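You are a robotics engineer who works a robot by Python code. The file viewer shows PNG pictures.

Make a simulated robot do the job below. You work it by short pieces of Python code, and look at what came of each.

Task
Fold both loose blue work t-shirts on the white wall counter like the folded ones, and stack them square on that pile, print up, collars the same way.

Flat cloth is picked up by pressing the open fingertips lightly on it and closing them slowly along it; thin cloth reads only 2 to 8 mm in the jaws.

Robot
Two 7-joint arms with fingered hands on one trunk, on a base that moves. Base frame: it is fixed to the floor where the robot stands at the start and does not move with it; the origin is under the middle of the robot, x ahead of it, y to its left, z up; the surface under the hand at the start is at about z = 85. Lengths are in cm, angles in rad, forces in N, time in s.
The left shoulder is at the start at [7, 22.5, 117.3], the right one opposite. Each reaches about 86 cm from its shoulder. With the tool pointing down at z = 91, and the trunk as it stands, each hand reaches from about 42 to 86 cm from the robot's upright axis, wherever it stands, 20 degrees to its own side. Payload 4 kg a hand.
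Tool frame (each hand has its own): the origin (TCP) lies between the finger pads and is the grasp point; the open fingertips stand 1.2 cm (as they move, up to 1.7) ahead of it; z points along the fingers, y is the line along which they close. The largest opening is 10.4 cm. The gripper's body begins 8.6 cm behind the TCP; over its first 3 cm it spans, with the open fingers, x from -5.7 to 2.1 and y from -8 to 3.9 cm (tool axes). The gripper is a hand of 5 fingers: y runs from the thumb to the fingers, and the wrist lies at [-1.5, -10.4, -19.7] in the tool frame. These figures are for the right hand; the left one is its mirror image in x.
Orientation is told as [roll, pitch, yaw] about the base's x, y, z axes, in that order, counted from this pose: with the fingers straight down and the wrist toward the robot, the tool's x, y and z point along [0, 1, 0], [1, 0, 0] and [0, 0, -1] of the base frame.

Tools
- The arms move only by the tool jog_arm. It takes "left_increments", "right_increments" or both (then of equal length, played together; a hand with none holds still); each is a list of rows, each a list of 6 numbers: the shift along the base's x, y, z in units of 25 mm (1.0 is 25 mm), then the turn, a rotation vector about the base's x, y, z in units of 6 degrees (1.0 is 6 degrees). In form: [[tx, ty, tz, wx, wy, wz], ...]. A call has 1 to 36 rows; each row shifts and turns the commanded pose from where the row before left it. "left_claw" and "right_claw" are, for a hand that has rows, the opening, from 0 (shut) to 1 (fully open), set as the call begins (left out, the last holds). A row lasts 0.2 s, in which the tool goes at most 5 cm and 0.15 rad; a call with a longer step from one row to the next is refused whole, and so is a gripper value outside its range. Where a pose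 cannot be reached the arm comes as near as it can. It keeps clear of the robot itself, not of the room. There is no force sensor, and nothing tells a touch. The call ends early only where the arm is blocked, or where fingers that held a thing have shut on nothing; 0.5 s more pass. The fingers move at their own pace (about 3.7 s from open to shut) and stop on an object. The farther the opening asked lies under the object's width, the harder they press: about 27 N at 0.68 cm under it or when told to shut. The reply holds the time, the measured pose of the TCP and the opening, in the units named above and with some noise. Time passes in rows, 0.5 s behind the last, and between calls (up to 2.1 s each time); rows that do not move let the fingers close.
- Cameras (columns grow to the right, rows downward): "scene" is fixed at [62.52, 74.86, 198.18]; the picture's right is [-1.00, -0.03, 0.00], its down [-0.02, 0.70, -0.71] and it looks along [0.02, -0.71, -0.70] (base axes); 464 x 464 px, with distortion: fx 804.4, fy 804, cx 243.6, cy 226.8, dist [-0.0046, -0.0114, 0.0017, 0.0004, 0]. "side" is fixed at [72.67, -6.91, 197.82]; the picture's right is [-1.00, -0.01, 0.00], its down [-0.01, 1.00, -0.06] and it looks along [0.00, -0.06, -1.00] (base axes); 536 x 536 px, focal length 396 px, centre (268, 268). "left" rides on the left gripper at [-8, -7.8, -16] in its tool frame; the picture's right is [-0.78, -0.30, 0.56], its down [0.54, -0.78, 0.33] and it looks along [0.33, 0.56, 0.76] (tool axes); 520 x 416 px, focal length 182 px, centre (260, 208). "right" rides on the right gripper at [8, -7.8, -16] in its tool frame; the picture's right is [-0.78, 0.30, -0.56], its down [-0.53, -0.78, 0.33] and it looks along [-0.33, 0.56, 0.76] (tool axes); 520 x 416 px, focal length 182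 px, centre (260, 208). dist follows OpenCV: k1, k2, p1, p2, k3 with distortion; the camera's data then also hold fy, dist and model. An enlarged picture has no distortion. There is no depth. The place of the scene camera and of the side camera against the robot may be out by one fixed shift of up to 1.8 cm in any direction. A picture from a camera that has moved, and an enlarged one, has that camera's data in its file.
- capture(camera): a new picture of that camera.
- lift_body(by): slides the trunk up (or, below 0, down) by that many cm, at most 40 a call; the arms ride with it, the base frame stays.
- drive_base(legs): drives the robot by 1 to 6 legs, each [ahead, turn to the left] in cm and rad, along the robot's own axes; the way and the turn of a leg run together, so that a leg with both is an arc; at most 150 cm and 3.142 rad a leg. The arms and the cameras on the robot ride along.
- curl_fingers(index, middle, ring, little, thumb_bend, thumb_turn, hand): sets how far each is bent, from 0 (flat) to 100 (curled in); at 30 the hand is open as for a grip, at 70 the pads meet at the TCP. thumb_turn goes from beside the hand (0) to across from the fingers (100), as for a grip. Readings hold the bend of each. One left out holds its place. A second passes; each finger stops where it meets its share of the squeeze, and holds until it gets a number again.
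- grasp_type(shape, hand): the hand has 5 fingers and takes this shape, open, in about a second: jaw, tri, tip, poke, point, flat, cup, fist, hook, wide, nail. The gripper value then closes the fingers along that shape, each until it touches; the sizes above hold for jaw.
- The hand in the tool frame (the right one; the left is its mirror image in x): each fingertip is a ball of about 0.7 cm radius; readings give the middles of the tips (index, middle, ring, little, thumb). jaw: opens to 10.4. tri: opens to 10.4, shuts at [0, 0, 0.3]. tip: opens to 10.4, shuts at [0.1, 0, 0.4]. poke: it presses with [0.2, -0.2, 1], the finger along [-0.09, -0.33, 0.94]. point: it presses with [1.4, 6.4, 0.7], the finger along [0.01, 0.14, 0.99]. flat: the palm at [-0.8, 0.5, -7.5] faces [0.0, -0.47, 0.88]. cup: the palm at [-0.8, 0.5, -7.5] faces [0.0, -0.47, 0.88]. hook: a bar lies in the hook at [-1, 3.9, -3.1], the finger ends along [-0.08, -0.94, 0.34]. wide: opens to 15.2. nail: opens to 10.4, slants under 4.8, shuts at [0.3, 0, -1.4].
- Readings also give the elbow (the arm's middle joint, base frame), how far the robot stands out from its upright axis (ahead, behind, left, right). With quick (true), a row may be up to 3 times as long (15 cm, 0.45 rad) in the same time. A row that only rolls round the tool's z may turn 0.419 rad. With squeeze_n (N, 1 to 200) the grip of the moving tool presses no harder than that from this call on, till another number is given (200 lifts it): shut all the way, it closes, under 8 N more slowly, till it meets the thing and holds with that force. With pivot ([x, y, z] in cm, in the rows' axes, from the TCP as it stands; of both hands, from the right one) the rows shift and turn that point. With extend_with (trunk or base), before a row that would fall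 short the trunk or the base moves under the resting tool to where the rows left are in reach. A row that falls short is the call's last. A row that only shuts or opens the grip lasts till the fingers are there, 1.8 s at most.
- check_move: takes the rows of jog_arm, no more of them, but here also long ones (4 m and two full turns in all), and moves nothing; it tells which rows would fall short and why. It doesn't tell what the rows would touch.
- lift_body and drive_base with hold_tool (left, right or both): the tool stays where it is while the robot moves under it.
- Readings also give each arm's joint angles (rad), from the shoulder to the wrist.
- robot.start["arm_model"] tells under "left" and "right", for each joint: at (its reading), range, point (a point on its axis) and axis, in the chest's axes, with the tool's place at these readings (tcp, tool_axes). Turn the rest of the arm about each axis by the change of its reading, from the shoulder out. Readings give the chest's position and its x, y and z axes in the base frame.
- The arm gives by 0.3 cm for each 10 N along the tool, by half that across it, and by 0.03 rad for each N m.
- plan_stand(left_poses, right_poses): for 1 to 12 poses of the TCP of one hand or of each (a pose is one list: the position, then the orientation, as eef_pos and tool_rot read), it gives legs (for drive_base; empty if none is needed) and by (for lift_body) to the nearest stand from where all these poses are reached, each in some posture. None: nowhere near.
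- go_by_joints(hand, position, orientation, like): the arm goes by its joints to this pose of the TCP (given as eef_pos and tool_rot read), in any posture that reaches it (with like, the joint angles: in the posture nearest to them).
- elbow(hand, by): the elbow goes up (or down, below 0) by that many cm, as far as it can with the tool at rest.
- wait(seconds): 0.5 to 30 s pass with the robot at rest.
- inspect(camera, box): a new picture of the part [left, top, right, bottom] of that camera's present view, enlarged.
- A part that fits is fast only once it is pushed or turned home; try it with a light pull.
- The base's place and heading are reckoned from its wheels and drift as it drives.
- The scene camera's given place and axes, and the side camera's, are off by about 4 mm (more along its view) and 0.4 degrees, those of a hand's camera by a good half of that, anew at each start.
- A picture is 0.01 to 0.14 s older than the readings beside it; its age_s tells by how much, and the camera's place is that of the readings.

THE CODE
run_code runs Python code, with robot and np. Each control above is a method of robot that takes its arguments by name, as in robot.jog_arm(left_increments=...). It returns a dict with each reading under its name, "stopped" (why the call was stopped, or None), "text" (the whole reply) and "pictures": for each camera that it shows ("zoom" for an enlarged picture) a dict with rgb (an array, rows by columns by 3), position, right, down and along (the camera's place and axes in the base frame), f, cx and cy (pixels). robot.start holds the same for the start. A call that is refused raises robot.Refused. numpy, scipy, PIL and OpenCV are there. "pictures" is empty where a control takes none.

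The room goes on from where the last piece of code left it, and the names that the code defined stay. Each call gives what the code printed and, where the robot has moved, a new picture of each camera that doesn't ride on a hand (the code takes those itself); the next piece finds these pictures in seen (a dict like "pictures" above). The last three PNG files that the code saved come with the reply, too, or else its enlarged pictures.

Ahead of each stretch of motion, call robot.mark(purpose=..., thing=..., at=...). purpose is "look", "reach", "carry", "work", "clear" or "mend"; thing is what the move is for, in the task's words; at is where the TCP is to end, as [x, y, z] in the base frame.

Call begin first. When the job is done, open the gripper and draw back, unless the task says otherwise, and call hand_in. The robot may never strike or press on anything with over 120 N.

Request:
begin()

```text
The code runs in /workdir/runs/start0.
time: 0.0
left_eef_pos: [52.87, 30.57, 116.68]
left_tool_rot: [0.0, 0.0, 0.0]
left_gripper_width: 10.36
left_shape: jaw
left_bend: [30.0, 30.0, 30.0, 30.0, 30.0, 97.0]
left_fingertips: [[-0.65, 5.81, 0.28], [1.04, 5.89, 0.36], [2.76, 5.96, -0.01], [4.31, 5.78, -1.96], [-0.03, -5.93, 0.2]]
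left_joint angles: [1.557, 1.045, -0.918, 1.866, 1.288, -1.716, 0.693]
left_elbow: [24.9, 50.3, 118.3]
right_eef_pos: [57.55, -14.85, 109.38]
right_tool_rot: [0.0, 0.0, 0.0]
right_gripper_width: 10.36
right_shape: jaw
right_bend: [30.0, 30.0, 30.0, 30.0, 30.0, 97.0]
right_fingertips: [[0.62, 5.79, 0.32], [-1.02, 5.92, 0.42], [-2.77, 5.95, 0.0], [-4.4, 5.66, -1.94], [-0.01, -5.92, 0.26]]
right_joint angles: [1.377, 0.604, -0.934, 1.829, -2.203, 1.784, -2.208]
right_elbow: [34.8, -39.9, 113.1]
trunk travel left (down, up): [-66.8, 27.2]
robot x, y, heading: [-0.02, -0.25, -0.001]
stands out: [65.0, 27.0, 58.0, 48.0]
chest position: [0.02, 0.0, 117.33]
chest axes: [[1.0, 0.0, -0.0002], [0.0, 1.0, -0.0001], [0.0002, 0.0001, 1.0]]
at 0 s; pictures: scene, side
```

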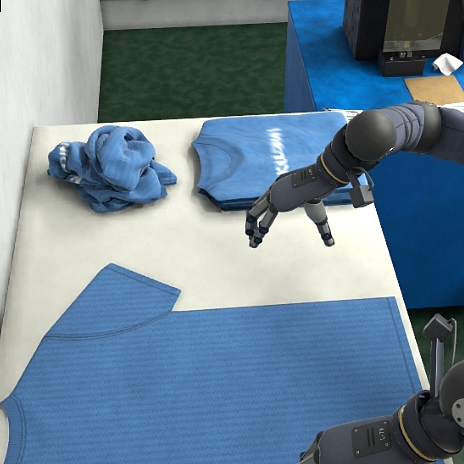

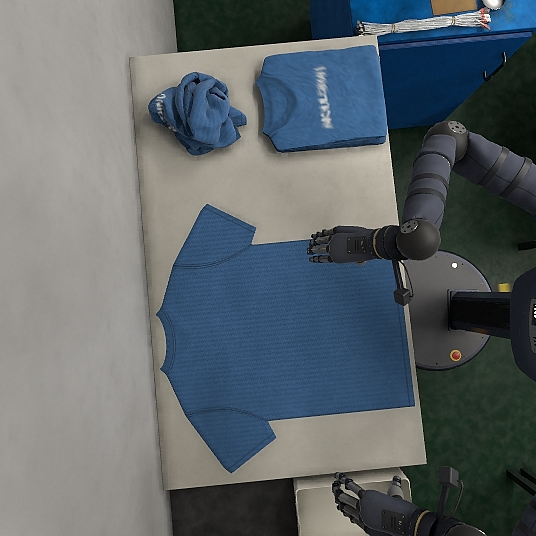

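```python
import numpy as np, cv2
from PIL import Image
print(robot.start.keys())
for k,v in robot.start.items():
    if k not in('pictures','text'): print(k, v)
P=robot.start['pictures']
for c in P:
    print(c,{k:v for k,v in P[c].items() if k!='rgb'})
r=robot.inspect(camera='side',box=[120,20,410,200])
print(r['text']); 
z=r['pictures']['zoom']; print({k:v for k,v in z.items() if k!='rgb'}, z['rgb'].shape)
Image.fromarray(z['rgb']).save('a.png')
r=robot.inspect(camera='side',box=[130,180,450,500])
Image.fromarray(r['pictures']['zoom']['rgb']).save('b.png')
r=robot.inspect(camera='scene',box=[170,90,390,240])
Image.fromarray(r['pictures']['zoom']['rgb']).save('c.png')
```

```text
dict_keys(['stopped', 'text', 'time', 'left_eef_pos', 'left_tool_rot', 'left_gripper_width', 'left_shape', 'left_bend', 'left_fingertips', 'left_joint angles', 'left_elbow', 'right_eef_pos', 'right_tool_rot', 'right_gripper_width', 'right_shape', 'right_bend', 'right_fingertips', 'right_joint angles', 'right_elbow', 'trunk travel left (down, up)', 'robot x, y, heading', 'stands out', 'chest position', 'chest axes', 'pictures', 'arm_model'])
stopped None
time 0.0
left_eef_pos [52.87, 30.57, 116.68]
left_tool_rot [0.0, 0.0, 0.0]
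left_gripper_width 10.36
left_shape jaw
left_bend [30.0, 30.0, 30.0, 30.0, 30.0, 97.0]
left_fingertips [[-0.65, 5.81, 0.28], [1.04, 5.89, 0.36], [2.76, 5.96, -0.01], [4.31, 5.78, -1.96], [-0.03, -5.93, 0.2]]
left_joint angles [1.557, 1.045, -0.918, 1.866, 1.288, -1.716, 0.693]
left_elbow [24.9, 50.3, 118.3]
right_eef_pos [57.55, -14.85, 109.38]
right_tool_rot [0.0, 0.0, 0.0]
right_gripper_width 10.36
right_shape jaw
right_bend [30.0, 30.0, 30.0, 30.0, 30.0, 97.0]
right_fingertips [[0.62, 5.79, 0.32], [-1.02, 5.92, 0.42], [-2.77, 5.95, 0.0], [-4.4, 5.66, -1.94], [-0.01, -5.92, 0.26]]
right_joint angles [1.377, 0.604, -0.934, 1.829, -2.203, 1.784, -2.208]
right_elbow [34.8, -39.9, 113.1]
trunk travel left (down, up) [-66.8, 27.2]
robot x, y, heading [-0.02, -0.25, -0.001]
stands out [65.0, 27.0, 58.0, 48.0]
chest position [0.02, 0.0, 117.33]
chest axes [[1.0, 0.0, -0.0002], [0.0, 1.0, -0.0001], [0.0002, 0.0001, 1.0]]
arm_model {'left': {'at': [1.55631, 1.04615, -0.91735, 1.86628, 1.2877, -1.71636, 0.69359], 'range': [[-1.15192, 2.96706], [-0.40143, 2.56563], [-2.56563, 2.56563], [0.03491, 2.51327], [-2.86234, 2.86234], [-2.00713, 2.00713], [-3.00197, 3.00197]], 'point': [[6.98, 15.49, 0.01], [6.98, 22.49, 0.01], [11.94, 31.06, -0.06], [24.9, 50.26, 0.97], [31.42, 45.4, 7.0], [42.38, 32.07, 19.1], [45.69, 32.07, 14.71]], 'axis': [[0.0, -1.0, -0.0001], [0.0143, -0.0001, 0.9999], [-0.5009, -0.8655, 0.0071], [0.5146, -0.3045, -0.8015], [-0.5199, 0.6326, -0.5741], [-0.5109, -0.7688, -0.3845], [-0.6019, 0.0006, 0.7985]], 'slides': [False, False, False, False, False, False, False], 'tcp': [52.83, 30.56, -0.62], 'tool_axes': [[0.0005, 1.0, -0.0003], [1.0, -0.0005, 0.0002], [0.0002, -0.0003, -1.0]]}, 'right': {'at': [1.37672, 0.60441, -0.93445, 1.82963, -2.20313, 1.78355, -2.20871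], 'range': [[-1.15192, 2.96706], [-0.40143, 2.56563], [-2.56563, 2.56563], [0.03491, 2.51327], [-2.86234, 2.86234], [-2.00713, 2.00713], [-3.00197, 3.00197]], 'point': [[6.98, -15.51, 0.01], [6.98, -22.51, 0.01], [14.97, -28.14, -1.56], [34.75, -39.94, -4.24], [39.95, -32.91, 0.86], [47.07, -16.36, 11.8], [50.38, -16.36, 7.41]], 'axis': [[0.0, -1.0, -0.0001], [-0.1927, 0.0001, -0.9813], [0.8074, -0.5683, -0.1586], [-0.1764, -0.489, 0.8543], [0.3377, 0.7851, 0.5192], [-0.6416, 0.5956, -0.4834], [0.6019, 0.0002, -0.7986]], 'slides': [False, False, False, False, False, False, False], 'tcp': [57.51, -14.85, -7.92], 'tool_axes': [[-0.0001, 1.0, 0.0002], [1.0, 0.0001, 0.0001], [0.0001, 0.0002, -1.0]]}}
scene {'position': array([ 62.52,  74.86, 198.18]), 'right': array([-0.9997, -0.0256,  0.    ]), 'down': array([-0.018 ,  0.7026, -0.7114]), 'along': array([ 0.0182, -0.7112, -0.7028]), 'f': 804.4, 'cx': 243.6, 'cy': 226.8, 'fy': 804.0, 'dist': array([-0.0046, -0.0114,  0.0017,  0.0004,  0.    ]), 'model': 'radial', 'age_s': 0.055}
right {'position': array([ 49.71,  -6.82, 125.26]), 'right': array([ 0.2967, -0.7764,  0.556 ]), 'down': array([-0.7766, -0.5349, -0.3327]), 'along': array([ 0.5558, -0.3331, -0.7617]), 'f': 182.1, 'cx': 260.0, 'cy': 208.0, 'age_s': 0.027}
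left {'position': array([ 45.11,  22.56, 132.65]), 'right': array([-0.2963, -0.776 , -0.5567]), 'down': array([-0.7768,  0.535 , -0.3322]), 'along': array([ 0.5556,  0.3341, -0.7613]), 'f': 182.1, 'cx': 260.0, 'cy': 208.0, 'age_s': 0.048}
side {'position': array([ 72.67,  -6.91, 197.82]), 'right': array([-0.9999, -0.0136,  0.    ]), 'down': array([-0.0136,  0.998 , -0.0615]), 'along': array([ 8.000e-04, -6.150e-02, -9.981e-01]), 'f': 396.5, 'cx': 268.0, 'cy': 268.0, 'age_s': 0.091}
1.85 times; it has an f, cx and cy of its own
{'position': array([ 72.67,  -6.91, 197.82]), 'right': array([-0.9999, -0.0136,  0.    ]), 'down': array([-0.0136,  0.998 , -0.0615]), 'along': array([ 8.000e-04, -6.150e-02, -9.981e-01]), 'f': 732.8, 'cx': 273.5, 'cy': 495.3, 'age_s': 0.091} (536, 536, 3)
at 0 s; pictures: a.png, b.png, c.png
```

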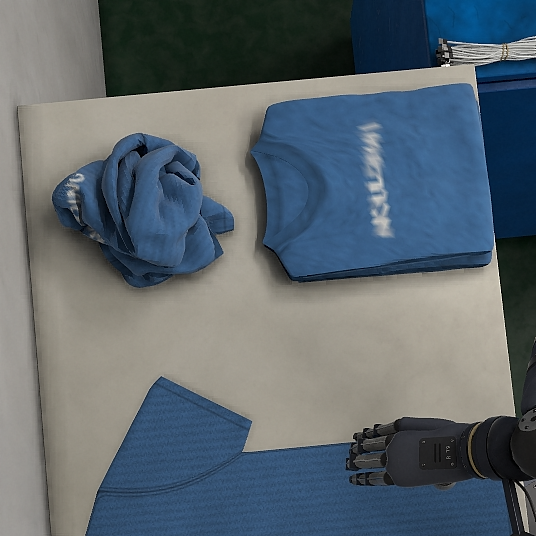

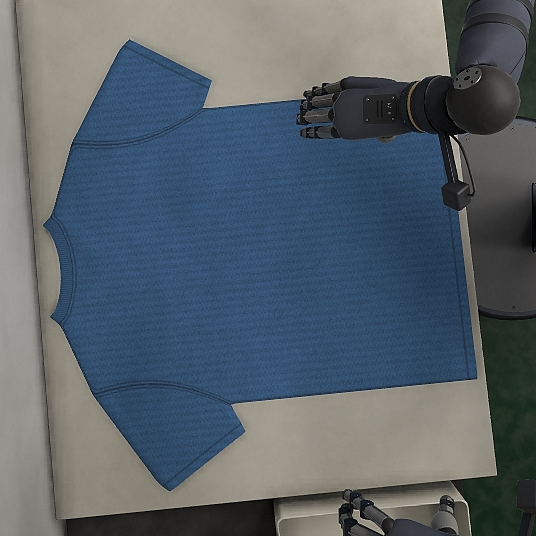

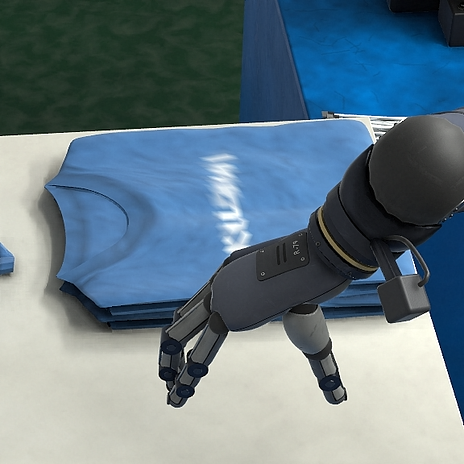

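```python
def ray(c,u,v):
    f=c['f']; fy=c.get('fy',f)
    x=(u-c['cx'])/f; y=(v-c['cy'])/fy
    if 'dist' in c and c['dist'] is not None:
        K=np.array([[f,0,c['cx']],[0,fy,c['cy']],[0,0,1]])
        p=cv2.undistortPoints(np.array([[[u,v]]],float),K,np.array(c['dist'],float))[0,0]; x,y=p
    d=np.array(c['along'])+x*np.array(c['right'])+y*np.array(c['down'])
    return np.array(c['position'],float),d/np.linalg.norm(d)
def onz(c,u,v,z=85):
    o,d=ray(c,u,v); return o+d*(z-o[2])/d[2]
def proj(c,p):
    q=np.array(p,float)-c['position']
    x=q@c['right']/(q@c['along']); y=q@c['down']/(q@c['along'])
    return np.array([c['cx']+c['f']*x,c['cy']+c.get('fy',c['f'])*y])
def tri(c1,p1,c2,p2):
    o1,d1=ray(c1,*p1);o2,d2=ray(c2,*p2)
    A=np.stack([d1,-d2],1); t=np.linalg.lstsq(A,o2-o1,rcond=None)[0]
    a=o1+t[0]*d1;b=o2+t[1]*d2
    return (a+b)/2,np.linalg.norm(a-b)
np.set_printoptions(precision=2,suppress=True)
S=P['side'];C=P['scene']
print('table corner',tri(S,(130,57),C,(34,127)))
print('sleeve',tri(S,(207,204),C,(111,263)))
print('sleeve2',tri(S,(256,227),C,(181,290)))
print('armpit',tri(S,(252,244),C,(171,311)))
for n,p in dict(t1=(130,57),t2=(377,36),t3=(426,464),t4=(168,489),sl1=(207,204),sl2=(256,227),ap=(252,244),sh=(173,266),neck1=(156,315),neck2=(160,369),sh2=(186,415),sl3=(232,473),sl4=(276,437),ap2=(268,420),hem2=(415,406)).items():
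    print(n,onz(S,*p))
Image.fromarray(P['left']['rgb']).save('a.png');Image.fromarray(P['right']['rgb']).save('b.png')
r=robot.inspect(camera='side',box=[245,30,395,170]); Z1=r['pictures']['zoom']
Image.fromarray(Z1['rgb']).save('c.png')
```

```text
table corner (array([117.13, -79.79,  78.17]), np.float64(0.6242215556710198))
sleeve (array([ 91.43, -32.99,  80.84]), np.float64(0.3795305364414389))
sleeve2 (array([ 76.81, -26.23,  80.95]), np.float64(0.6420905613529003))
armpit (array([ 78.11, -21.12,  80.83]), np.float64(1.0034247148460782))
t1 [114.28 -75.61  85.  ]
t2 [ 41.46 -83.04  85.  ]
t3 [28.31 39.87 85.  ]
t4 [99.49 47.53 85.  ]
sl1 [ 90.57 -32.08  85.  ]
sl2 [ 76.36 -25.6   85.  ]
ap [ 77.43 -20.68  85.  ]
sh [ 99.86 -14.06  85.  ]
neck1 [104.27  -0.11  85.  ]
neck2 [102.68  14.95  85.  ]
sh2 [95.05 27.49 85.  ]
sl3 [81.93 43.01 85.  ]
sl4 [69.9  33.14 85.  ]
ap2 [72.18 28.55 85.  ]
hem2 [31.21 24.16 85.  ]
at 0 s; pictures: a.png, b.png, c.png
```

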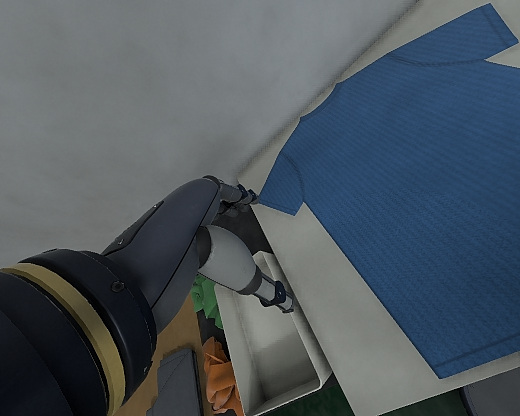

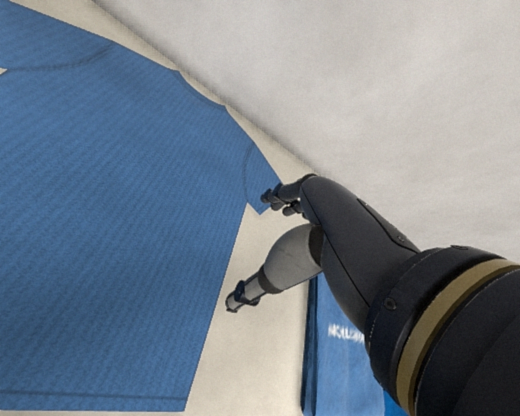

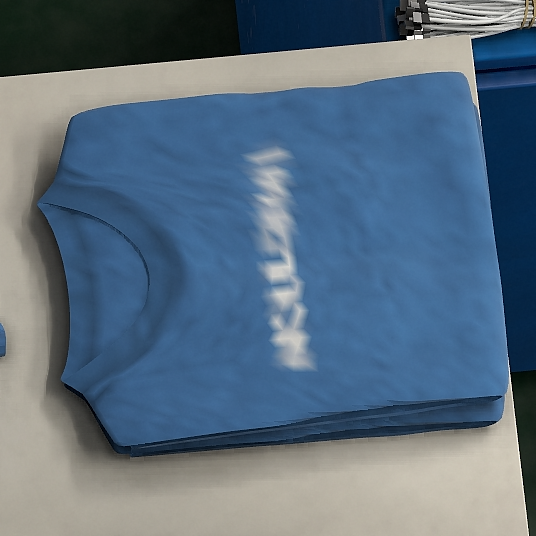

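```python
def zoom(cam,box,name=None):
    r=robot.inspect(camera=cam,box=[int(b) for b in box]); z=r['pictures']['zoom']
    if name: Image.fromarray(z['rgb']).save(name)
    return z
ZL=zoom('left',[240,0,520,224],'a.png')
ZR=zoom('right',[0,0,300,240],'b.png')
ZS=zoom('side',[140,190,320,370],'c.png')
```

```text
at 0 s; pictures: a.png, b.png, c.png
```

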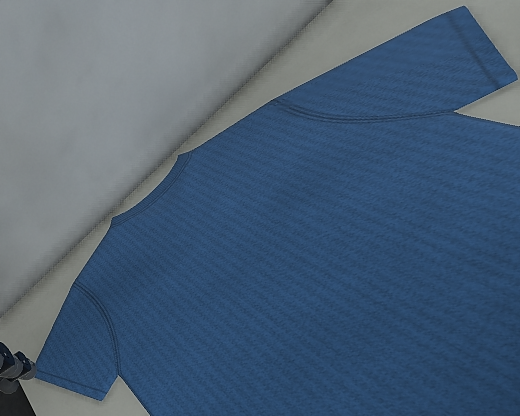

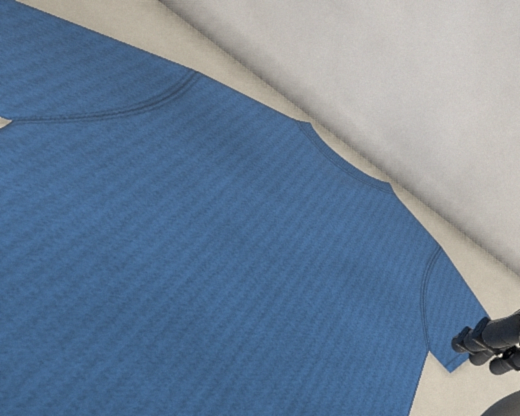

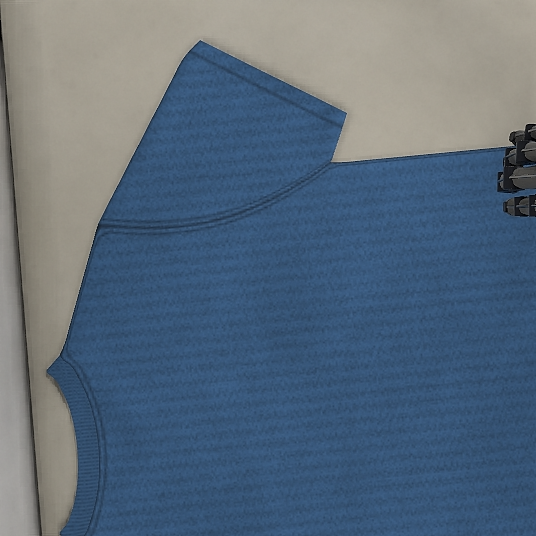

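```python
print('neck1',tri(ZL,(179,154.5),ZR,(390,183)))
print('neck2',tri(ZL,(112,218.5),ZR,(310,122.5)))
print('ap',tri(ZL,(453,111),ZR,(429,351)))
print('sl2',tri(ZL,(518,79),ZR,(450,373)))
print('ap2',tri(ZL,(118.5,374),ZR,(12,121)))
print('neck1 S-L',tri(ZS,(46.5,371),ZL,(179,154.5)),tri(ZS,(46.5,371),ZR,(390,183)))
print('ap S',tri(ZS,(331.5,162),ZL,(453,111)),tri(ZS,(331.5,162),ZR,(429,351)))
print('sl1',tri(ZS,(200.5,40),ZL,(465,6)))
for z in (80,81,82,83,84,85):
    print(z,onz(ZS,46.5,371,z),onz(ZL,179,154.5,z),onz(ZR,390,183,z),'|',onz(ZS,331.5,162,z),onz(ZL,453,111,z),onz(ZR,429,351,z))
```

```text
neck1 (array([105.38,   0.15,  84.69]), np.float64(0.02349275604587873))
neck2 (array([103.99,  15.61,  84.35]), np.float64(0.1657409770040387))
ap (array([ 78.47, -20.34,  84.82]), np.float64(0.24782423135780934))
sl2 (array([ 76.9 , -25.05,  85.17]), np.float64(0.1629019836519191))
ap2 (array([72.81, 29.47, 84.88]), np.float64(0.03691103989253489))
neck1 S-L (array([104.54,   0.09,  85.14]), np.float64(0.7227334647339941)) (array([104.23,  -0.13,  85.55]), np.float64(0.2552526241209075))
ap S (array([ 77.94, -20.24,  85.33]), np.float64(0.8659068836012709)) (array([ 77.67, -20.26,  85.66]), np.float64(0.46275887944578353))
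sl1 (array([ 90.71, -32.  ,  85.17]), np.float64(0.6574403996540555))
80 [105.8    0.08  80.  ] [111.25  -2.03  80.  ] [111.84   0.95  80.  ] | [ 77.85 -21.17  80.  ] [ 82.   -24.74  80.  ] [ 81.73 -21.92  80.  ]
81 [105.52   0.02  81.  ] [110.    -1.57  81.  ] [110.47   0.78  81.  ] | [ 77.8  -21.05  81.  ] [ 81.3  -23.84  81.  ] [ 81.02 -21.59  81.  ]
82 [105.24  -0.04  82.  ] [108.74  -1.1   82.  ] [109.09   0.61  82.  ] | [ 77.76 -20.93  82.  ] [ 80.6  -22.94  82.  ] [ 80.31 -21.26  82.  ]
83 [104.95  -0.1   83.  ] [107.48  -0.63  83.  ] [107.72   0.44  83.  ] | [ 77.72 -20.81  83.  ] [ 79.89 -22.04  83.  ] [ 79.6  -20.92  83.  ]
84 [104.67  -0.16  84.  ] [106.23  -0.17  84.  ] [106.35   0.27  84.  ] | [ 77.67 -20.69  84.  ] [ 79.19 -21.14  84.  ] [ 78.9  -20.59  84.  ]
85 [104.39  -0.22  85.  ] [104.97   0.3   85.  ] [104.97   0.1   85.  ] | [ 77.63 -20.56  85.  ] [ 78.49 -20.25  85.  ] [ 78.19 -20.26  85.  ]
at 0 s; pictures: none, as the robot has not moved
```

```python
import time
for x in (80,88,95,100,105,112):
    try:
        r=robot.plan_stand(left_poses=[[x,20,86,0,0,0]])
        print(x,{k:v for k,v in r.items() if k not in('pictures',)})
    except Exception as e: print(x,e)
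r=robot.check_move(left_increments=[[14,0,-12,0,0,0]])
print(r)
z=zoom('side',[380,200,536,420],'a.png')
z=zoom('left',[300,280,520,416],'b.png')
z=zoom('scene',[330,250,464,464],'c.png')
```

```text
80 {'stopped': None, 'text': 'legs: [[15.0, 0.0]]\nby: 0.0', 'legs': [[15.0, 0.0]], 'by': 0.0}
88 {'stopped': None, 'text': 'legs: [[22.5, 0.0]]\nby: 0.0', 'legs': [[22.5, 0.0]], 'by': 0.0}
95 {'stopped': None, 'text': 'legs: [[30.0, 0.0]]\nby: 0.0', 'legs': [[30.0, 0.0]], 'by': 0.0}
100 {'stopped': None, 'text': 'legs: [[0.0, -0.38], [40.39, 0.0], [0.0, 0.38]]\nby: 0.0', 'legs': [[0.0, -0.38], [40.39, 0.0], [0.0, 0.38]], 'by': 0.0}
105 {'stopped': None, 'text': 'legs: [[30.0, 0.0], [0.0, -0.524]]\nby: 0.0', 'legs': [[30.0, 0.0], [0.0, -0.524]], 'by': 0.0}
112 {'stopped': None, 'text': 'legs: [[0.0, 0.244], [30.92, 0.0], [0.0, -0.768]]\nby: -10.0', 'legs': [[0.0, 0.244], [30.92, 0.0], [0.0, -0.768]], 'by': -10.0}
{'stopped': None, 'text': 'left hand would fall short: row 1 (row 1: the arm is stretched; short by 9.3 cm and 0.0 rad; no clear posture reaches the last pose from here; it does with the base 20.0 cm ahead and 0.0 to the left; with extend_with the robot looks for a place from which the rows are in reach)\nleft fingertips at the last pose, as now bent (base frame): [[93.7, 30.0, 86.4], [93.8, 31.7, 86.3], [93.9, 33.4, 86.7], [93.6, 34.9, 88.6], [82.0, 30.6, 86.5]]', 'left hand would fall short': 'row 1 (row 1: the arm is stretched; short by 9.3 cm and 0.0 rad; no clear posture reaches the last pose from here; it does with the base 20.0 cm ahead and 0.0 to the left; with extend_with the robot looks for a place from which the rows are in reach)', 'left fingertips at the last pose, as now bent (base frame)': [[93.7, 30.0, 86.4], [93.8, 31.7, 86.3], [93.9, 33.4, 86.7],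 [93.6, 34.9, 88.6], [82.0, 30.6, 86.5]], 'pictures': {}}
at 0 s; pictures: scene, side, a.png, b.png, c.png
```

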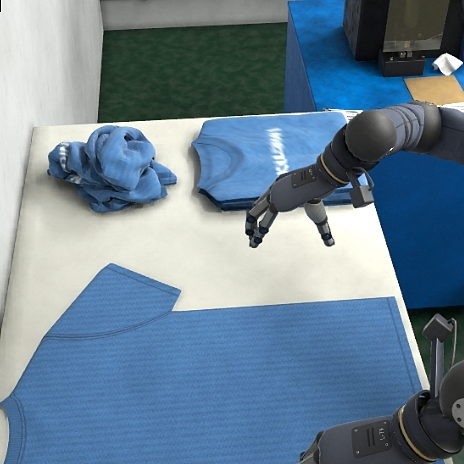

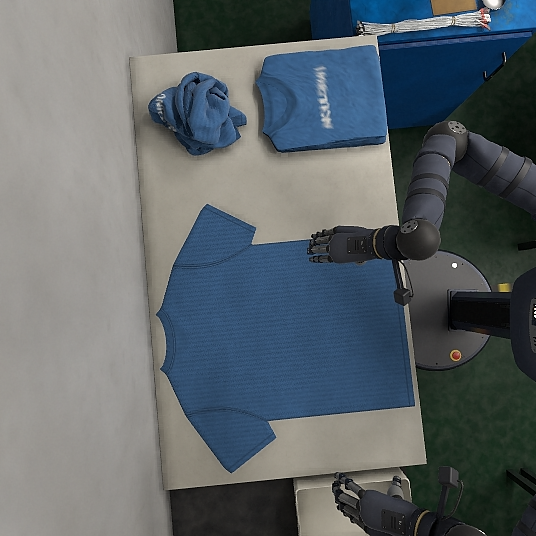

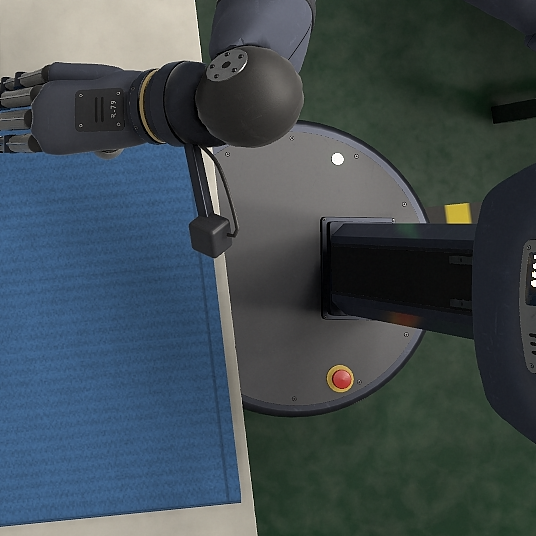

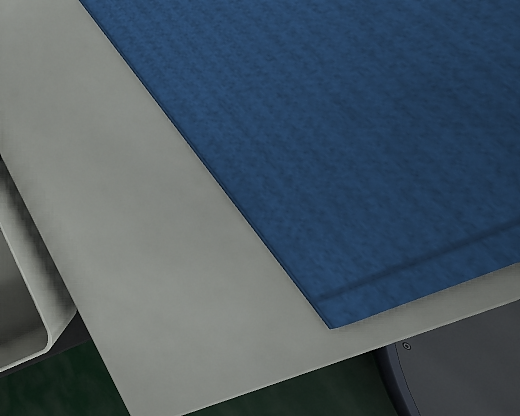

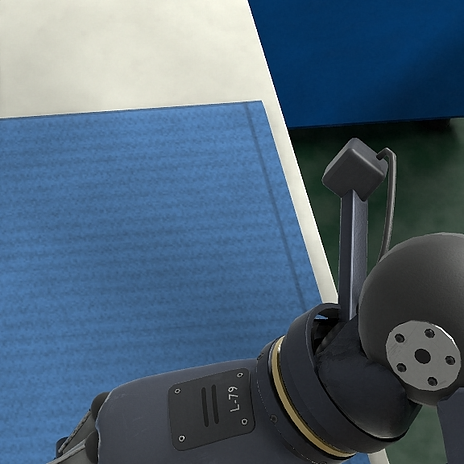

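```python
from scipy.spatial.transform import Rotation as Rot
from scipy.optimize import least_squares
from PIL import ImageDraw
# --- calibrate fixed cameras (shift) against hand-camera points
Zb=zoom('side',[140,320,320,500],'a.png')
Zc=zoom('scene',[0,230,234,464],'b.png')
Zd=zoom('side',[330,350,450,470],'c.png')
for nm,(u,v) in dict(neck1=(179,154.5),neck2=(112,218.5),ap=(453,111),sl2=(518,79),sl1=(465,6),ap2=(118.5,374),sl4=(103,401)).items():
    print(nm,onz(ZL,u,v,85))
print('hemL',onz(P['left'],300+331*220/520,280+329*220/520-20,85), onz(P['left'],440,379,85))
print('hemR?',onz(P['right'],185,411,85))
```

```text
neck1 [104.97   0.3   85.  ]
neck2 [103.07  15.72  85.  ]
ap [ 78.49 -20.25  85.  ]
sl2 [ 77.11 -25.27  85.  ]
sl1 [ 91.11 -31.97  85.  ]
ap2 [72.76 29.46 85.  ]
sl4 [70.12 33.67 85.  ]
hemL [29.24 26.25 85.  ] [31.41 24.6  85.  ]
hemR? [ 36.93 -24.85  85.  ]
at 0 s; pictures: a.png, b.png, c.png
```

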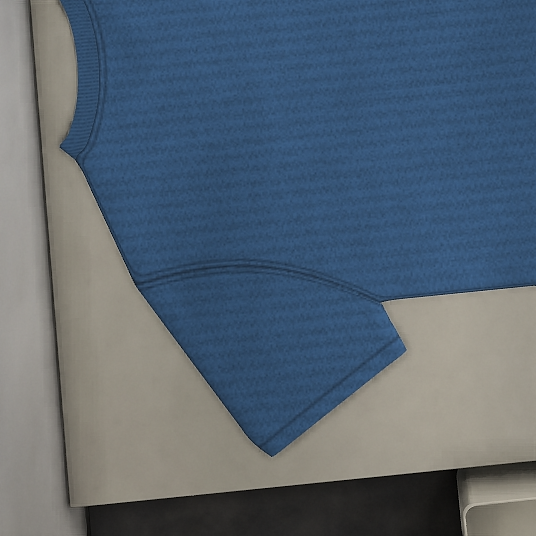

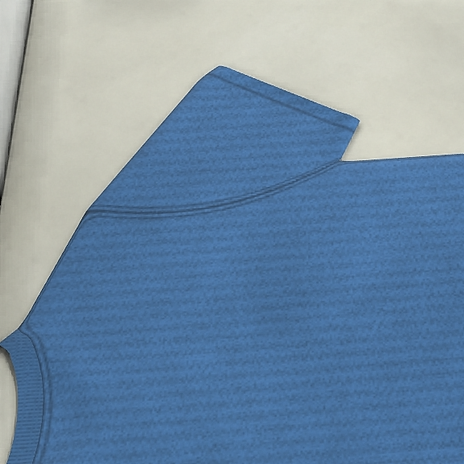

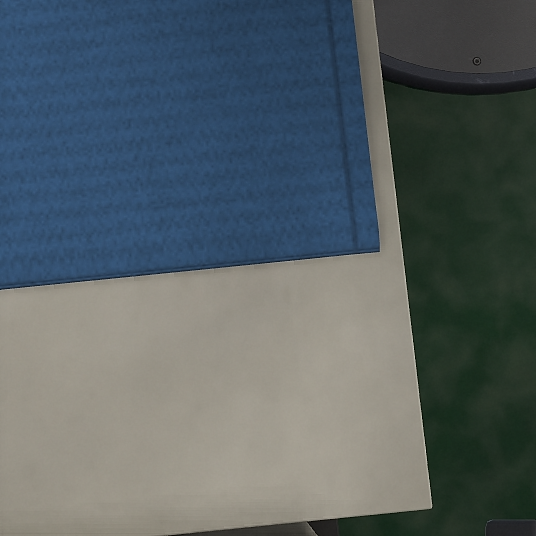

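```python
W=dict(neck1=(104.97,0.2),neck2=(103.1,15.6),ap=(78.35,-20.25),sl2=(77.1,-25.2),sl1=(91.1,-31.97),ap2=(72.75,29.42),sl4=(70.12,33.67),hemL=(31.45,24.65),hemR=(36.93,-24.85))
Ze=zoom('scene',[330,250,464,464])
side_obs=[(ZS,(46.5,371),'neck1'),(Zb,(60,147),'neck2'),(ZS,(331.5,162),'ap'),(ZS,(346.5,113),'sl2'),(ZS,(200.5,40),'sl1'),(Zb,(382,302),'ap2'),(Zb,(406.5,350),'sl4'),(Zd,(380,251),'hemL')]
scene_obs=[(Zc,(342,160),'ap'),(Zc,(360,121),'sl2'),(Zc,(219,66),'sl1'),(Zc,(0,344),'neck1'),(Ze,(262,100.5),'hemR')]
def adj(c,t):
    d=dict(c); d['position']=np.array(c['position'])+t[:3]
    R=Rot.from_rotvec(t[3:6])
    for k in('right','down','along'): d[k]=R.apply(np.array(c[k]))
    return d
CAL={}
for nm,obs in(('side',side_obs),('scene',scene_obs)):
    def res(t):
        return np.concatenate([(onz(adj(c,t),*p,85)[:2]-W[n])/0.2 for c,p,n in obs]+[t[:3]/1.2,t[3:]/0.007])
    s=least_squares(res,np.zeros(6)); CAL[nm]=s.x; print(nm,s.x[:3],np.degrees(s.x[3:]),(s.fun[:-6]*0.2))
Sx=adj(S,CAL['side'])
c1=onz(adj(Zd,CAL['side']),431,508.5); c2=onz(adj(Z1,CAL['side']),471,35); c3=onz(adj(Zb,CAL['side']),70,506); c4=onz(Sx,130,57)
print(c1,c2,c3,c4)
vv=(c1-c2)[:2];print(np.linalg.norm(vv)); vv/=np.linalg.norm(vv); uu=np.array([vv[1],-vv[0]]); TH=np.arctan2(uu[1],uu[0]);print(uu,TH,np.degrees(TH))
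O=c1[:2]+vv*(-c1[1]/vv[1]); print(O)
def B(u,v,z=85): 
    p=O+u*uu+v*vv; return np.array([p[0],p[1],z])
def T(p):
    d=np.array(p[:2])-O; return np.array([d@uu,d@vv]+list(p[2:3]))
for c in(c1,c2,c3,c4):print(T(c))
for n in W: print(n,T(W[n]))
def cz(cam,box,name=None):
    z=zoom(cam,box,name); return adj(z,CAL[cam]) if cam in CAL else z
def ortho(name,u0=-8,u1=78,v0=-90,v1=48,z=85,s=8,cam='side',grid=10,marks=(),n=None):
    # picture: up = +u (wall), left = +v
    Hh=int((u1-u0)*s);Ww=int((v1-v0)*s)
    U=u1-(np.arange(Hh)+.5)/s;V=v1-(np.arange(Ww)+.5)/s
    UU,VV=np.meshgrid(U,V,indexing='ij')
    X=np.stack([O[0]+UU*uu[0]+VV*vv[0],O[1]+UU*uu[1]+VV*vv[1],np.full_like(UU,z)],-1)
    def pm(c):
        q=X-c['position'];d=q@c['along']
        return (c['cx']+c['f']*(q@c['right'])/d).astype(np.float32),(c['cy']+c.get('fy',c['f'])*(q@c['down'])/d).astype(np.float32)
    base=adj(P[cam],CAL[cam]);mx,my=pm(base);N=P[cam]['rgb'].shape[0]
    x0,x1,y0,y1=max(0,mx.min()-2),min(N,mx.max()+2),max(0,my.min()-2),min(N,my.max()+2)
    tile=max(90,int(N*3.5/s)) 
    nx=int(np.ceil((x1-x0)/tile));ny=int(np.ceil((y1-y0)/tile))
    out=np.zeros((Hh,Ww,3),np.uint8)
    for i in range(nx):
        for j in range(ny):
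            bx=[max(0,x0+(x1-x0)*i/nx-3),max(0,y0+(y1-y0)*j/ny-3),min(N,x0+(x1-x0)*(i+1)/nx+3),min(N,y0+(y1-y0)*(j+1)/ny+3)]
            c=cz(cam,bx);ax,ay=pm(c);h,w=c['rgb'].shape[:2]
            m=(ax>1)&(ax<w-2)&(ay>1)&(ay<h-2)
            out[m]=cv2.remap(c['rgb'],ax,ay,cv2.INTER_LINEAR)[m]
    raw=out.copy()
    out=(255*(out/255.)**0.75).astype(np.uint8)
    im=Image.fromarray(out);d=ImageDraw.Draw(im,'RGBA')
    if grid:
        for u in range(int(np.ceil(u0/grid))*grid,int(u1)+1,grid):
            y=(u1-u)*s;d.line([(0,y),(Ww,y)],fill=(255,255,0,60));d.text((2,y-11),str(u),fill=(255,0,0,255))
        for v in range(int(np.ceil(v0/grid))*grid,int(v1)+1,grid):
            x=(v1-v)*s;d.line([(x,0),(x,Hh)],fill=(255,255,0,60));d.text((x+2,2),str(v),fill=(255,0,0,255))
    for (u,v) in marks:
        x=(v1-v)*s;y=(u1-u)*s;d.ellipse([x-3,y-3,x+3,y+3],outline=(255,0,0,255))
    im.save(name);return raw
ortho('a.png');
ortho('b.png',-4,46,-88,-42,z=89,s=16,grid=5);
```

```text
side [0.73 0.22 0.37] [0.05 0.08 0.17] [ 0.07  0.01  0.15 -0.08 -0.09 -0.02 -0.2   0.14  0.09  0.01 -0.18 -0.04
  0.08  0.07  0.05 -0.1 ]
scene [ 0.34 -0.72  0.89] [-0.34  0.02 -0.05] [-0.16 -0.1  -0.2   0.04  0.17  0.04  0.06  0.04  0.12  0.01]
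[28.42 40.22 85.  ] [ 42.22 -83.42  85.  ] [101.24  48.39  85.  ] [115.15 -75.33  85.  ]
124.40243517860492
[0.99 0.11] 0.11113477045382318 6.3675533041592685
[32.91  0.  ]
[ 0.   40.47 85.  ]
[  0.   -83.94  85.  ]
[73.27 40.51 85.  ]
[ 73.38 -83.98  85.  ]
neck1 [71.64 -7.79]
neck2 [71.49  7.72]
ap [ 42.91 -25.16]
sl2 [ 41.12 -29.95]
sl1 [ 54.28 -38.23]
ap2 [42.86 24.82]
sl4 [40.71 29.34]
hemL [ 1.28 24.66]
hemR [  1.24 -25.14]
at 0 s; pictures: a.png, b.png
```

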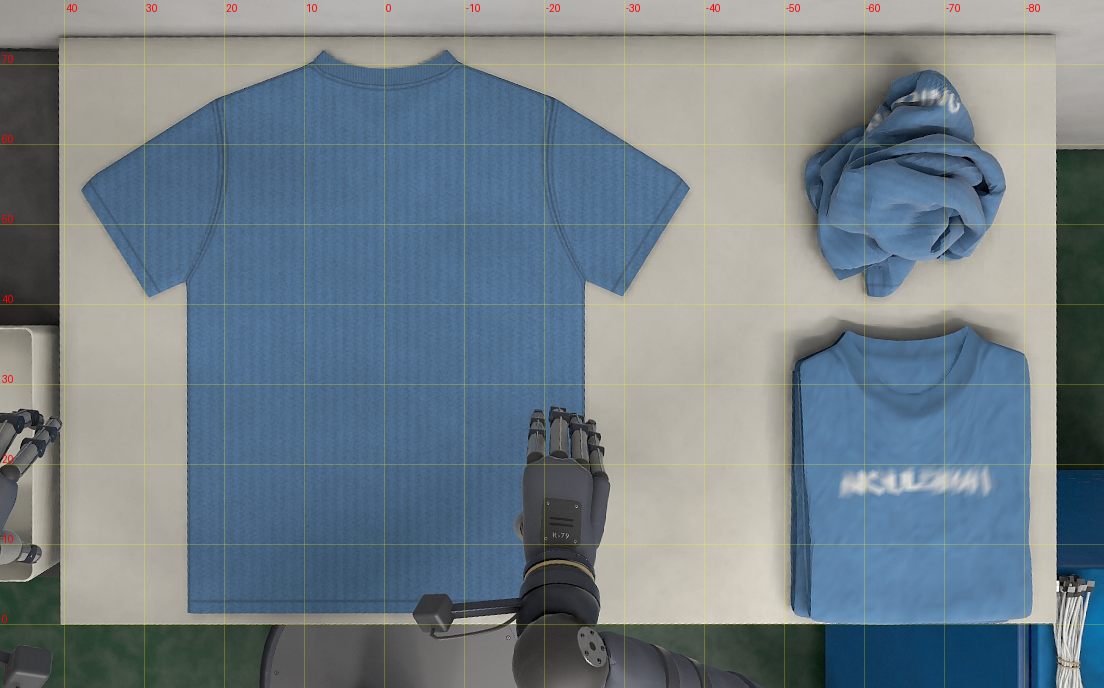

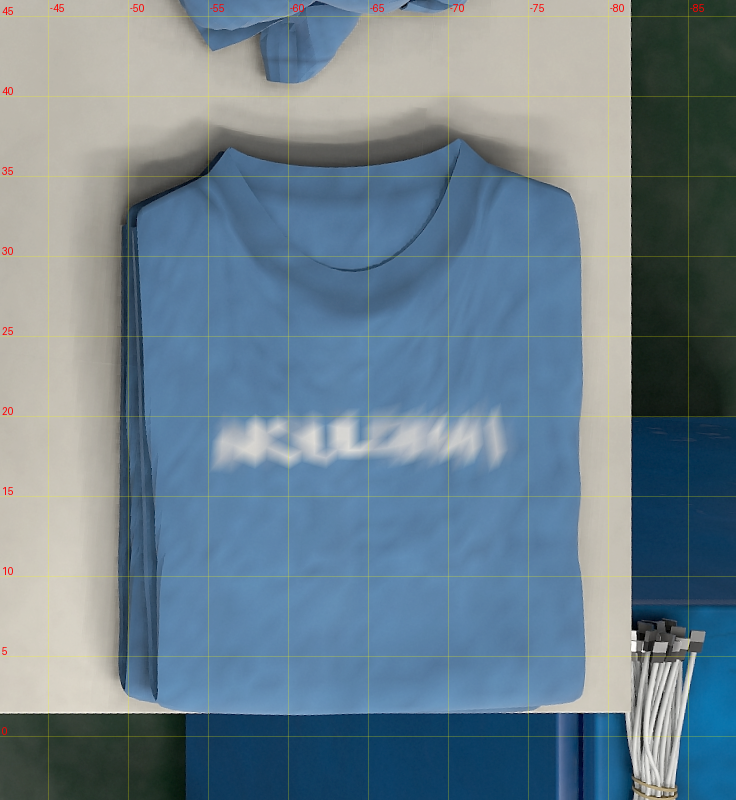

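```python
Zp=cz('scene',[180,110,290,220],'a.png')
Zq=cz('side',[245,60,345,160],'b.png')
Zr=cz('scene',[40,100,190,240],'c.png')
```

```text
at 0 s; pictures: a.png, b.png, c.png
```

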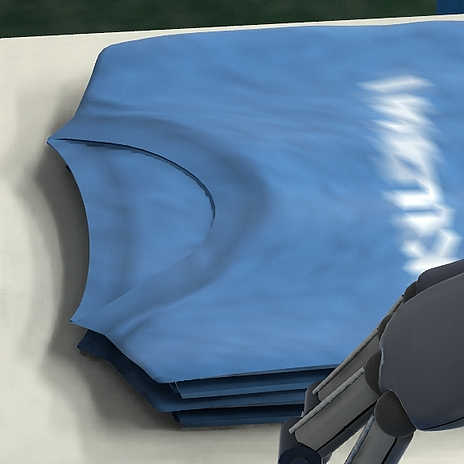

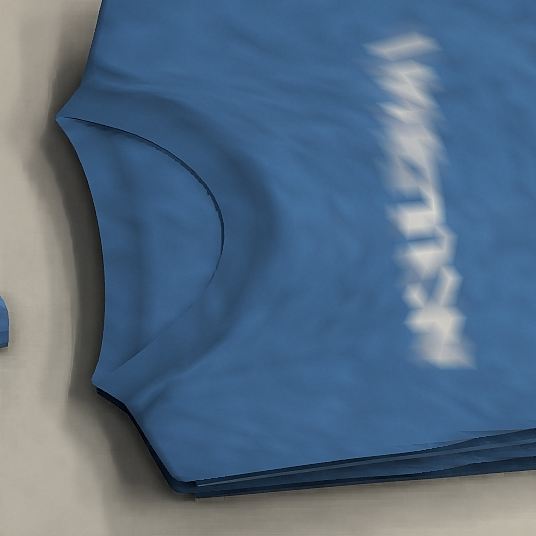

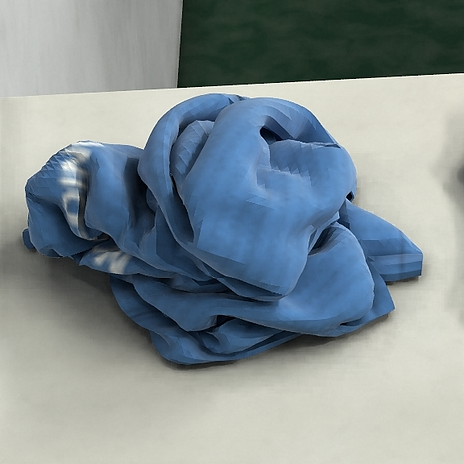

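```python
for a,b in (((47,141),(55,119)),((70,321),(91,382)),((160,382),(180,481)),((215,215),(224,240))):
    p,e=tri(Zp,a,Zq,b);print(T(p),e)
p,e=tri(Zp,(181,427),Zq,(196,499));print(T(p),e)
print(T(onz(Zp,181,427)),T(onz(Zq,196,499)))
AM=robot.start['arm_model']
def fk(side,q):
    m=AM[side];R=np.eye(3);t=np.zeros(3);pts=[]
    for i in range(7):
        p=np.array(m['point'][i]);a=np.array(m['axis'][i]);a=a/np.linalg.norm(a)
        pts.append(R@p+t)
        Ri=cv2.Rodrigues(a*(q[i]-m['at'][i]))[0]
        t=t+R@(p-Ri@p);R=R@Ri
    return R@np.array(m['tcp'])+t,R@np.array(m['tool_axes']).T,np.array(pts)
R0=np.array([[0,1,0],[1,0,0],[0,0,-1.]]).T
def Rt(rpy): return Rot.from_euler('xyz',rpy).as_matrix()@R0
def rpy_of(R): return Rot.from_matrix(R@R0.T).as_euler('xyz')
def Rz(a): return Rot.from_rotvec([0,0,a]).as_matrix()
def ik(side,p,R,stand,q0=None,tries=1):
    # stand: x,y,heading,chest z
    Rb=Rz(stand[2]);pc=Rb.T@(np.array(p)-[stand[0],stand[1],stand[3]]);Rc=Rb.T@R
    rg=np.array(AM[side]['range']);q0=np.array(AM[side]['at'] if q0 is None else q0)
    lo,hi=rg[:,0]+.05,rg[:,1]-.05
    best=None
    for k in range(tries):
        qs=np.clip(q0 if k==0 else np.random.uniform(lo,hi),lo+1e-3,hi-1e-3)
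        def res(q):
            a,b,_=fk(side,q);return np.concatenate([a-pc,20*cv2.Rodrigues(b@Rc.T)[0].ravel(),0.05*(q-qs)])
        s=least_squares(res,qs,bounds=(lo,hi),max_nfev=40)
        e=np.linalg.norm(s.fun[:6])
        if best is None or e<best[0]: best=(e,s.x)
        if e<0.1:break
    return best
print(fk('left',robot.start['left_joint angles'])[:2])
for s in('left','right'):
    pts=fk(s,AM[s]['at'])[2];print(np.linalg.norm(pts[3]-pts[1]),np.linalg.norm(pts[5]-pts[3]))
```

```text
[ 37.35 -71.92  86.75] 0.12258908431772776
[ 36.77 -57.18  86.93] 0.12273742786624033
[ 32.63 -50.87  88.21] 0.13337468613709824
[ 28.99 -63.93  87.66] 0.120341434901914
[ 31.66 -50.93  85.09] 0.12965361504844775
[ 31.72 -51.02  85.  ] [ 31.59 -50.96  85.  ]
(array([52.84, 30.51, -0.61]), array([[ 0.,  1.,  0.],
       [ 1., -0., -0.],
       [-0.,  0., -1.]]))
33.063891180561306 31.066435263801996
33.061159991748625 31.065743190852523
at 0 s; pictures: none, as the robot has not moved
```

```python
import numpy as np
AX={s:np.array(AM[s]['axis'])/np.linalg.norm(AM[s]['axis'],axis=1)[:,None] for s in AM}
PT={s:np.array(AM[s]['point']) for s in AM}
def rod(a,t):
    K=np.array([[0,-a[2],a[1]],[a[2],0,-a[0]],[-a[1],a[0],0]]);return np.eye(3)+np.sin(t)*K+(1-np.cos(t))*K@K
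TA={s:Rot.from_matrix(np.array(AM[s]['tool_axes']).T).as_matrix() for s in AM}
def fkj(s,q):
    m=AM[s];R=np.eye(3);t=np.zeros(3);pts=np.zeros((7,3));ax=np.zeros((7,3))
    for i in range(7):
        p=PT[s][i];pts[i]=R@p+t;ax[i]=R@AX[s][i]
        Ri=cv2.Rodrigues(AX[s][i]*(q[i]-m['at'][i]))[0];t=t+R@(p-Ri@p);R=R@Ri
    e=R@np.array(m['tcp'])+t
    return e,R@TA[s],pts,np.vstack([np.cross(ax,e-pts).T,20*ax.T])
def ik(s,p,R,stand,q0=None,it=60):
    Rb=Rz(stand[2]);pc=Rb.T@(np.array(p)-[stand[0],stand[1],stand[3]]);Rc=Rb.T@R
    rg=np.array(AM[s]['range']);lo,hi=rg[:,0]+.06,rg[:,1]-.06
    q=np.array(AM[s]['at'] if q0 is None else q0,float)
    for k in range(it):
        e,Re,pts,J=fkj(s,q);er=np.concatenate([pc-e,20*cv2.Rodrigues(Rc@Re.T)[0].ravel()])
        if np.linalg.norm(er)<.05:break
        free=np.ones(7,bool)
        for _ in range(2):
            Jf=J*free;dq=Jf.T@np.linalg.solve(Jf@Jf.T+2*np.eye(6),er)
            free&=~(((q<=lo)&(dq<0))|((q>=hi)&(dq>0)))
        dq*=min(1,.3/max(1e-9,abs(dq).max()));q=np.clip(q+dq,lo,hi)
    return np.linalg.norm(er),q,pts,e
# all in the counter frame (u,v); stand=(u,v,heading,chest z)
d2r=np.pi/180
def Ry(yaw,pitch=0,roll=0):
    # yaw about z; pitch>0 points the fingers forward (wrist goes back); roll about the closing line
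    return Rz(yaw*d2r)@Rot.from_euler('y',-pitch*d2r).as_matrix()@Rot.from_euler('x',roll*d2r).as_matrix()@R0
def segd(a,b,c,d):
    t=np.linspace(0,1,8)[:,None];return np.linalg.norm((a+t*(b-a))[:,None]-(c+t*(d-c))[None],axis=2).min()
def evalst(stand,seq,verbose=False):
    q={'left':None,'right':None};worst=0;md=99;mr=99;ms=0
    for st in seq:
        out={}
        for s in st:
            e,q[s],pts,tcp=ik(s,*st[s],stand,q[s]);worst=max(worst,e);out[s]=[pts[1],pts[3],pts[5],tcp]
            mr=min(mr,np.linalg.norm(pts[5][:2]),np.linalg.norm(tcp[:2]));ms=max(ms,np.linalg.norm(pts[5]-pts[1]))
            if verbose:print(s,round(e,2),q[s],'elb',pts[3],'wr',pts[5])
            if worst>3 and not verbose:return worst,0,0,0
        if len(out)==2:
            a,b=out['left'],out['right']
            md=min(md,min(segd(a[i],a[i+1],b[j],b[j+1]) for i in range(3) for j in range(3)))
    return worst,md,mr,ms
t0=time.time();res=[]
for su in(-24,-18,-12,-6):
  for sv in(5,12,19,26):
    for h in(-25,-40,-55,-70):
      for cz_ in(112,120):
        seq=[{'left':((53,-34,86.5),Ry(-35)),'right':((4,-23,86.5),Ry(-20))},
             {'left':((53,-14,102),Ry(-35)),'right':((4,-14,94),Ry(-20))},
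             {'left':((53,6,88),Ry(-35)),'right':((4,-5,88),Ry(-20))}]
        r=evalst((su,sv,h*d2r,cz_),seq)
        if r[0]<.5:res.append((su,sv,h,cz_,*np.round(r,1)))
print(time.time()-t0)
for r in res:print([float(x) for x in r])
```

```text
1.6036477088928223
[-24.0, 5.0, -55.0, 112.0, 0.0, 16.4, 19.3, 61.2]
[-24.0, 5.0, -55.0, 120.0, 0.0, 20.0, 19.3, 62.5]
[-24.0, 5.0, -70.0, 120.0, 0.0, 16.3, 19.3, 58.0]
[-24.0, 12.0, -70.0, 112.0, 0.0, 17.6, 23.1, 61.0]
[-24.0, 12.0, -70.0, 120.0, 0.0, 21.0, 23.1, 62.3]
[-18.0, 5.0, -55.0, 112.0, 0.0, 19.0, 14.1, 56.7]
[-18.0, 5.0, -55.0, 120.0, 0.0, 22.2, 14.1, 58.1]
[-18.0, 5.0, -70.0, 112.0, 0.0, 15.5, 14.0, 51.9]
[-18.0, 5.0, -70.0, 120.0, 0.0, 19.3, 14.1, 53.4]
[-18.0, 12.0, -55.0, 112.0, 0.0, 24.9, 18.9, 61.8]
[-18.0, 12.0, -55.0, 120.0, 0.0, 27.4, 18.9, 63.0]
[-18.0, 12.0, -70.0, 112.0, 0.0, 20.3, 18.9, 56.6]
[-18.0, 12.0, -70.0, 120.0, 0.0, 23.4, 18.9, 58.0]
[-18.0, 19.0, -70.0, 112.0, 0.0, 26.2, 24.8, 61.8]
[-18.0, 19.0, -70.0, 120.0, 0.0, 28.6, 24.8, 63.0]
[-12.0, 5.0, -70.0, 120.0, 0.0, 23.5, 9.7, 49.1]
[-12.0, 12.0, -70.0, 112.0, 0.5, 23.7, 16.1, 52.6]
[-12.0, 12.0, -70.0, 120.0, 0.0, 26.9, 15.9, 54.1]
[-12.0, 19.0, -70.0, 112.0, 0.0, 29.3, 22.6, 58.1]
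[-12.0, 19.0, -70.0, 120.0, 0.0, 31.6, 22.6, 59.4]
[-12.0, 26.0, -70.0, 112.0, 0.0, 35.1, 29.4, 63.9]
[-6.0, 26.0, -70.0, 120.0, 0.0, 40.2, 28.8, 62.1]
at 0 s; pictures: none, as the robot has not moved
```

```python
ST={k:v for k,v in robot.start.items()}
def upd(r):
    for k,v in r.items():
        if k not in('pictures',): ST[k]=v
    return r
def cur(s): return np.array(ST[s+'_eef_pos'],float),Rt(ST[s+'_tool_rot'])
def row(p0,R0_,p1,R1):
    return list((np.array(p1)-p0)/2.5)+list(Rot.from_matrix(R1@R0_.T).as_rotvec()/(6*d2r))
def check_at(stand,seq):
    rows={}
    bx,by,bh=ST['robot x, y, heading'];czn=ST['chest position'][2]
    for s in seq[0]:
        p0,Q0=cur(s);rows[s]=[]
        for st in seq:
            p,R=st[s];Rb=Rz(bh-stand[2])
            p1=Rb@(np.array(p,float)-[stand[0],stand[1],stand[3]])+[bx,by,czn];Q1=Rb@R
            rows[s].append([float(x) for x in row(p0,Q0,p1,Q1)]);p0,Q0=p1,Q1
    r=robot.check_move(**{s+'_increments':rows[s] for s in rows})
    return '\n'.join(l for l in r['text'].split('\n') if 'fingertips' not in l)
def foldseq(yB,yA,pB=30,pA=20):
    return [{'left':((53,-34,93),Ry(yB)),'right':((4,-23,93),Ry(yA))},
            {'left':((53,-34,86.5),Ry(yB)),'right':((4,-23,86.5),Ry(yA))},
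             {'left':((53,-14,102),Ry(yB,pB/2)),'right':((4,-14,94),Ry(yA,pA/2))},
             {'left':((53,6,88),Ry(yB,pB)),'right':((4,-5,88),Ry(yA,pA))},
             {'left':((53,6,98),Ry(yB,pB)),'right':((4,-5,98),Ry(yA,pA))}]
for stand in[(-12,22,-75*d2r,115),(-10,25,-80*d2r,115),(-10,28,-90*d2r,115),(-16,18,-70*d2r,115)]:
  for yB,yA,pA in((-45,-20,0),(-45,-45,0),(-45,-70,0),(-45,0,0)):
    seq=foldseq(yB,yA,30,pA)
    print(np.array(stand),yB,yA,np.round(evalst(stand,seq),1),check_at(stand,seq)[:400])
```

```text
[-12.    22.    -1.31 115.  ] -45 -20 [ 0.  28.8 25.5 59. ] every row is in reach
[-12.    22.    -1.31 115.  ] -45 -45 [ 0.  25.4 22.  59. ] every row is in reach
[-12.    22.    -1.31 115.  ] -45 -70 [ 0.  21.1 20.8 59. ] every row is in reach
[-12.    22.    -1.31 115.  ] -45 0 [ 1.3 30.5 29.  59. ] right hand would fall short: row 1, 2 (row 1: joint 7 at its end (1 is at the shoulder); short by 1.5 cm and 0.087 rad; another posture of the arm reaches the last pose; with extend_with the robot looks for a place from which the rows are in reach)
[-10.   25.   -1.4 115. ] -45 -20 [ 0.  30.5 28.1 58.7] every row is in reach
[-10.   25.   -1.4 115. ] -45 -45 [ 0.  27.3 24.3 58.7] every row is in reach
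[-10.   25.   -1.4 115. ] -45 -70 [ 0.  23.  22.6 58.7] every row is in reach
[-10.   25.   -1.4 115. ] -45 0 [5.3 0.  0.  0. ] right hand would fall short: row 1, 2, 3 (row 1: joint 7 at its end (1 is at the shoulder); short by 4.6 cm and 0.244 rad; another posture of the arm reaches the last pose; with extend_with the robot looks for a place from which the rows are in reach)
[-10.    28.    -1.57 115.  ] -45 -20 [ 0.3 29.2 31.1 58.4] every row is in reach
[-10.    28.    -1.57 115.  ] -45 -45 [ 0.  25.9 27.3 58.4] every row is in reach
[-10.    28.    -1.57 115.  ] -45 -70 [ 0.  21.6 25.3 58.4] every row is in reach
[-10.    28.    -1.57 115.  ] -45 0 [8.2 0.  0.  0. ] right hand would fall short: row 1, 2, 3, 4 (row 1: joint 7 at its end (1 is at the shoulder); short by 8.6 cm and 0.419 rad; another posture of the arm reaches the last pose; with extend_with the robot looks for a place from which the rows are in reach)
[-16.    18.    -1.22 115.  ] -45 -20 [ 0.  25.3 23.  60. ] every row is in reach
[-16.    18.    -1.22 115.  ] -45 -45 [ 0.  21.6 20.3 60. ] every row is in reach
[-16.    18.    -1.22 115.  ] -45 -70 [ 0.  17.3 20.3 60. ] right hand would fall short: row 5 (row 5: the arm would meet the robot's body; short by 8.0 cm and 0.0 rad; the last pose is in reach with the trunk moved by -10.0 cm; with extend_with the robot looks for a place from which the rows are in reach)
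[-16.    18.    -1.22 115.  ] -45 0 [ 0.  27.3 26.3 60. ] every row is in reach
at 0 s; pictures: scene, side
```

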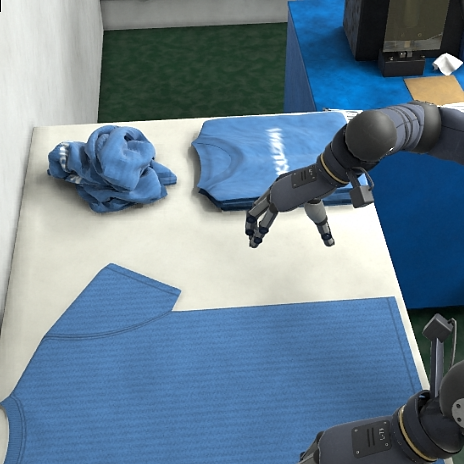

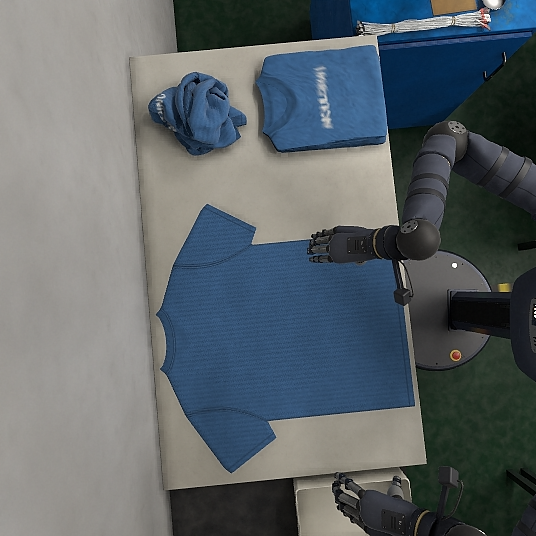

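```python
def bright(z,name,g=0.55):
    Image.fromarray((255*(z['rgb']/255.)**g).astype(np.uint8)).resize((z['rgb'].shape[1]*3//2,z['rgb'].shape[0]*3//2),Image.BICUBIC).save(name)
Za=zoom('left',[140,200,410,416]);bright(Za,'a.png')
Zb2=cz('side',[150,380,536,536]);bright(Zb2,'b.png')
Zc2=cz('scene',[260,0,464,330]);bright(Zc2,'c.png')
```

```text
at 0 s; pictures: a.png, b.png, c.png
```

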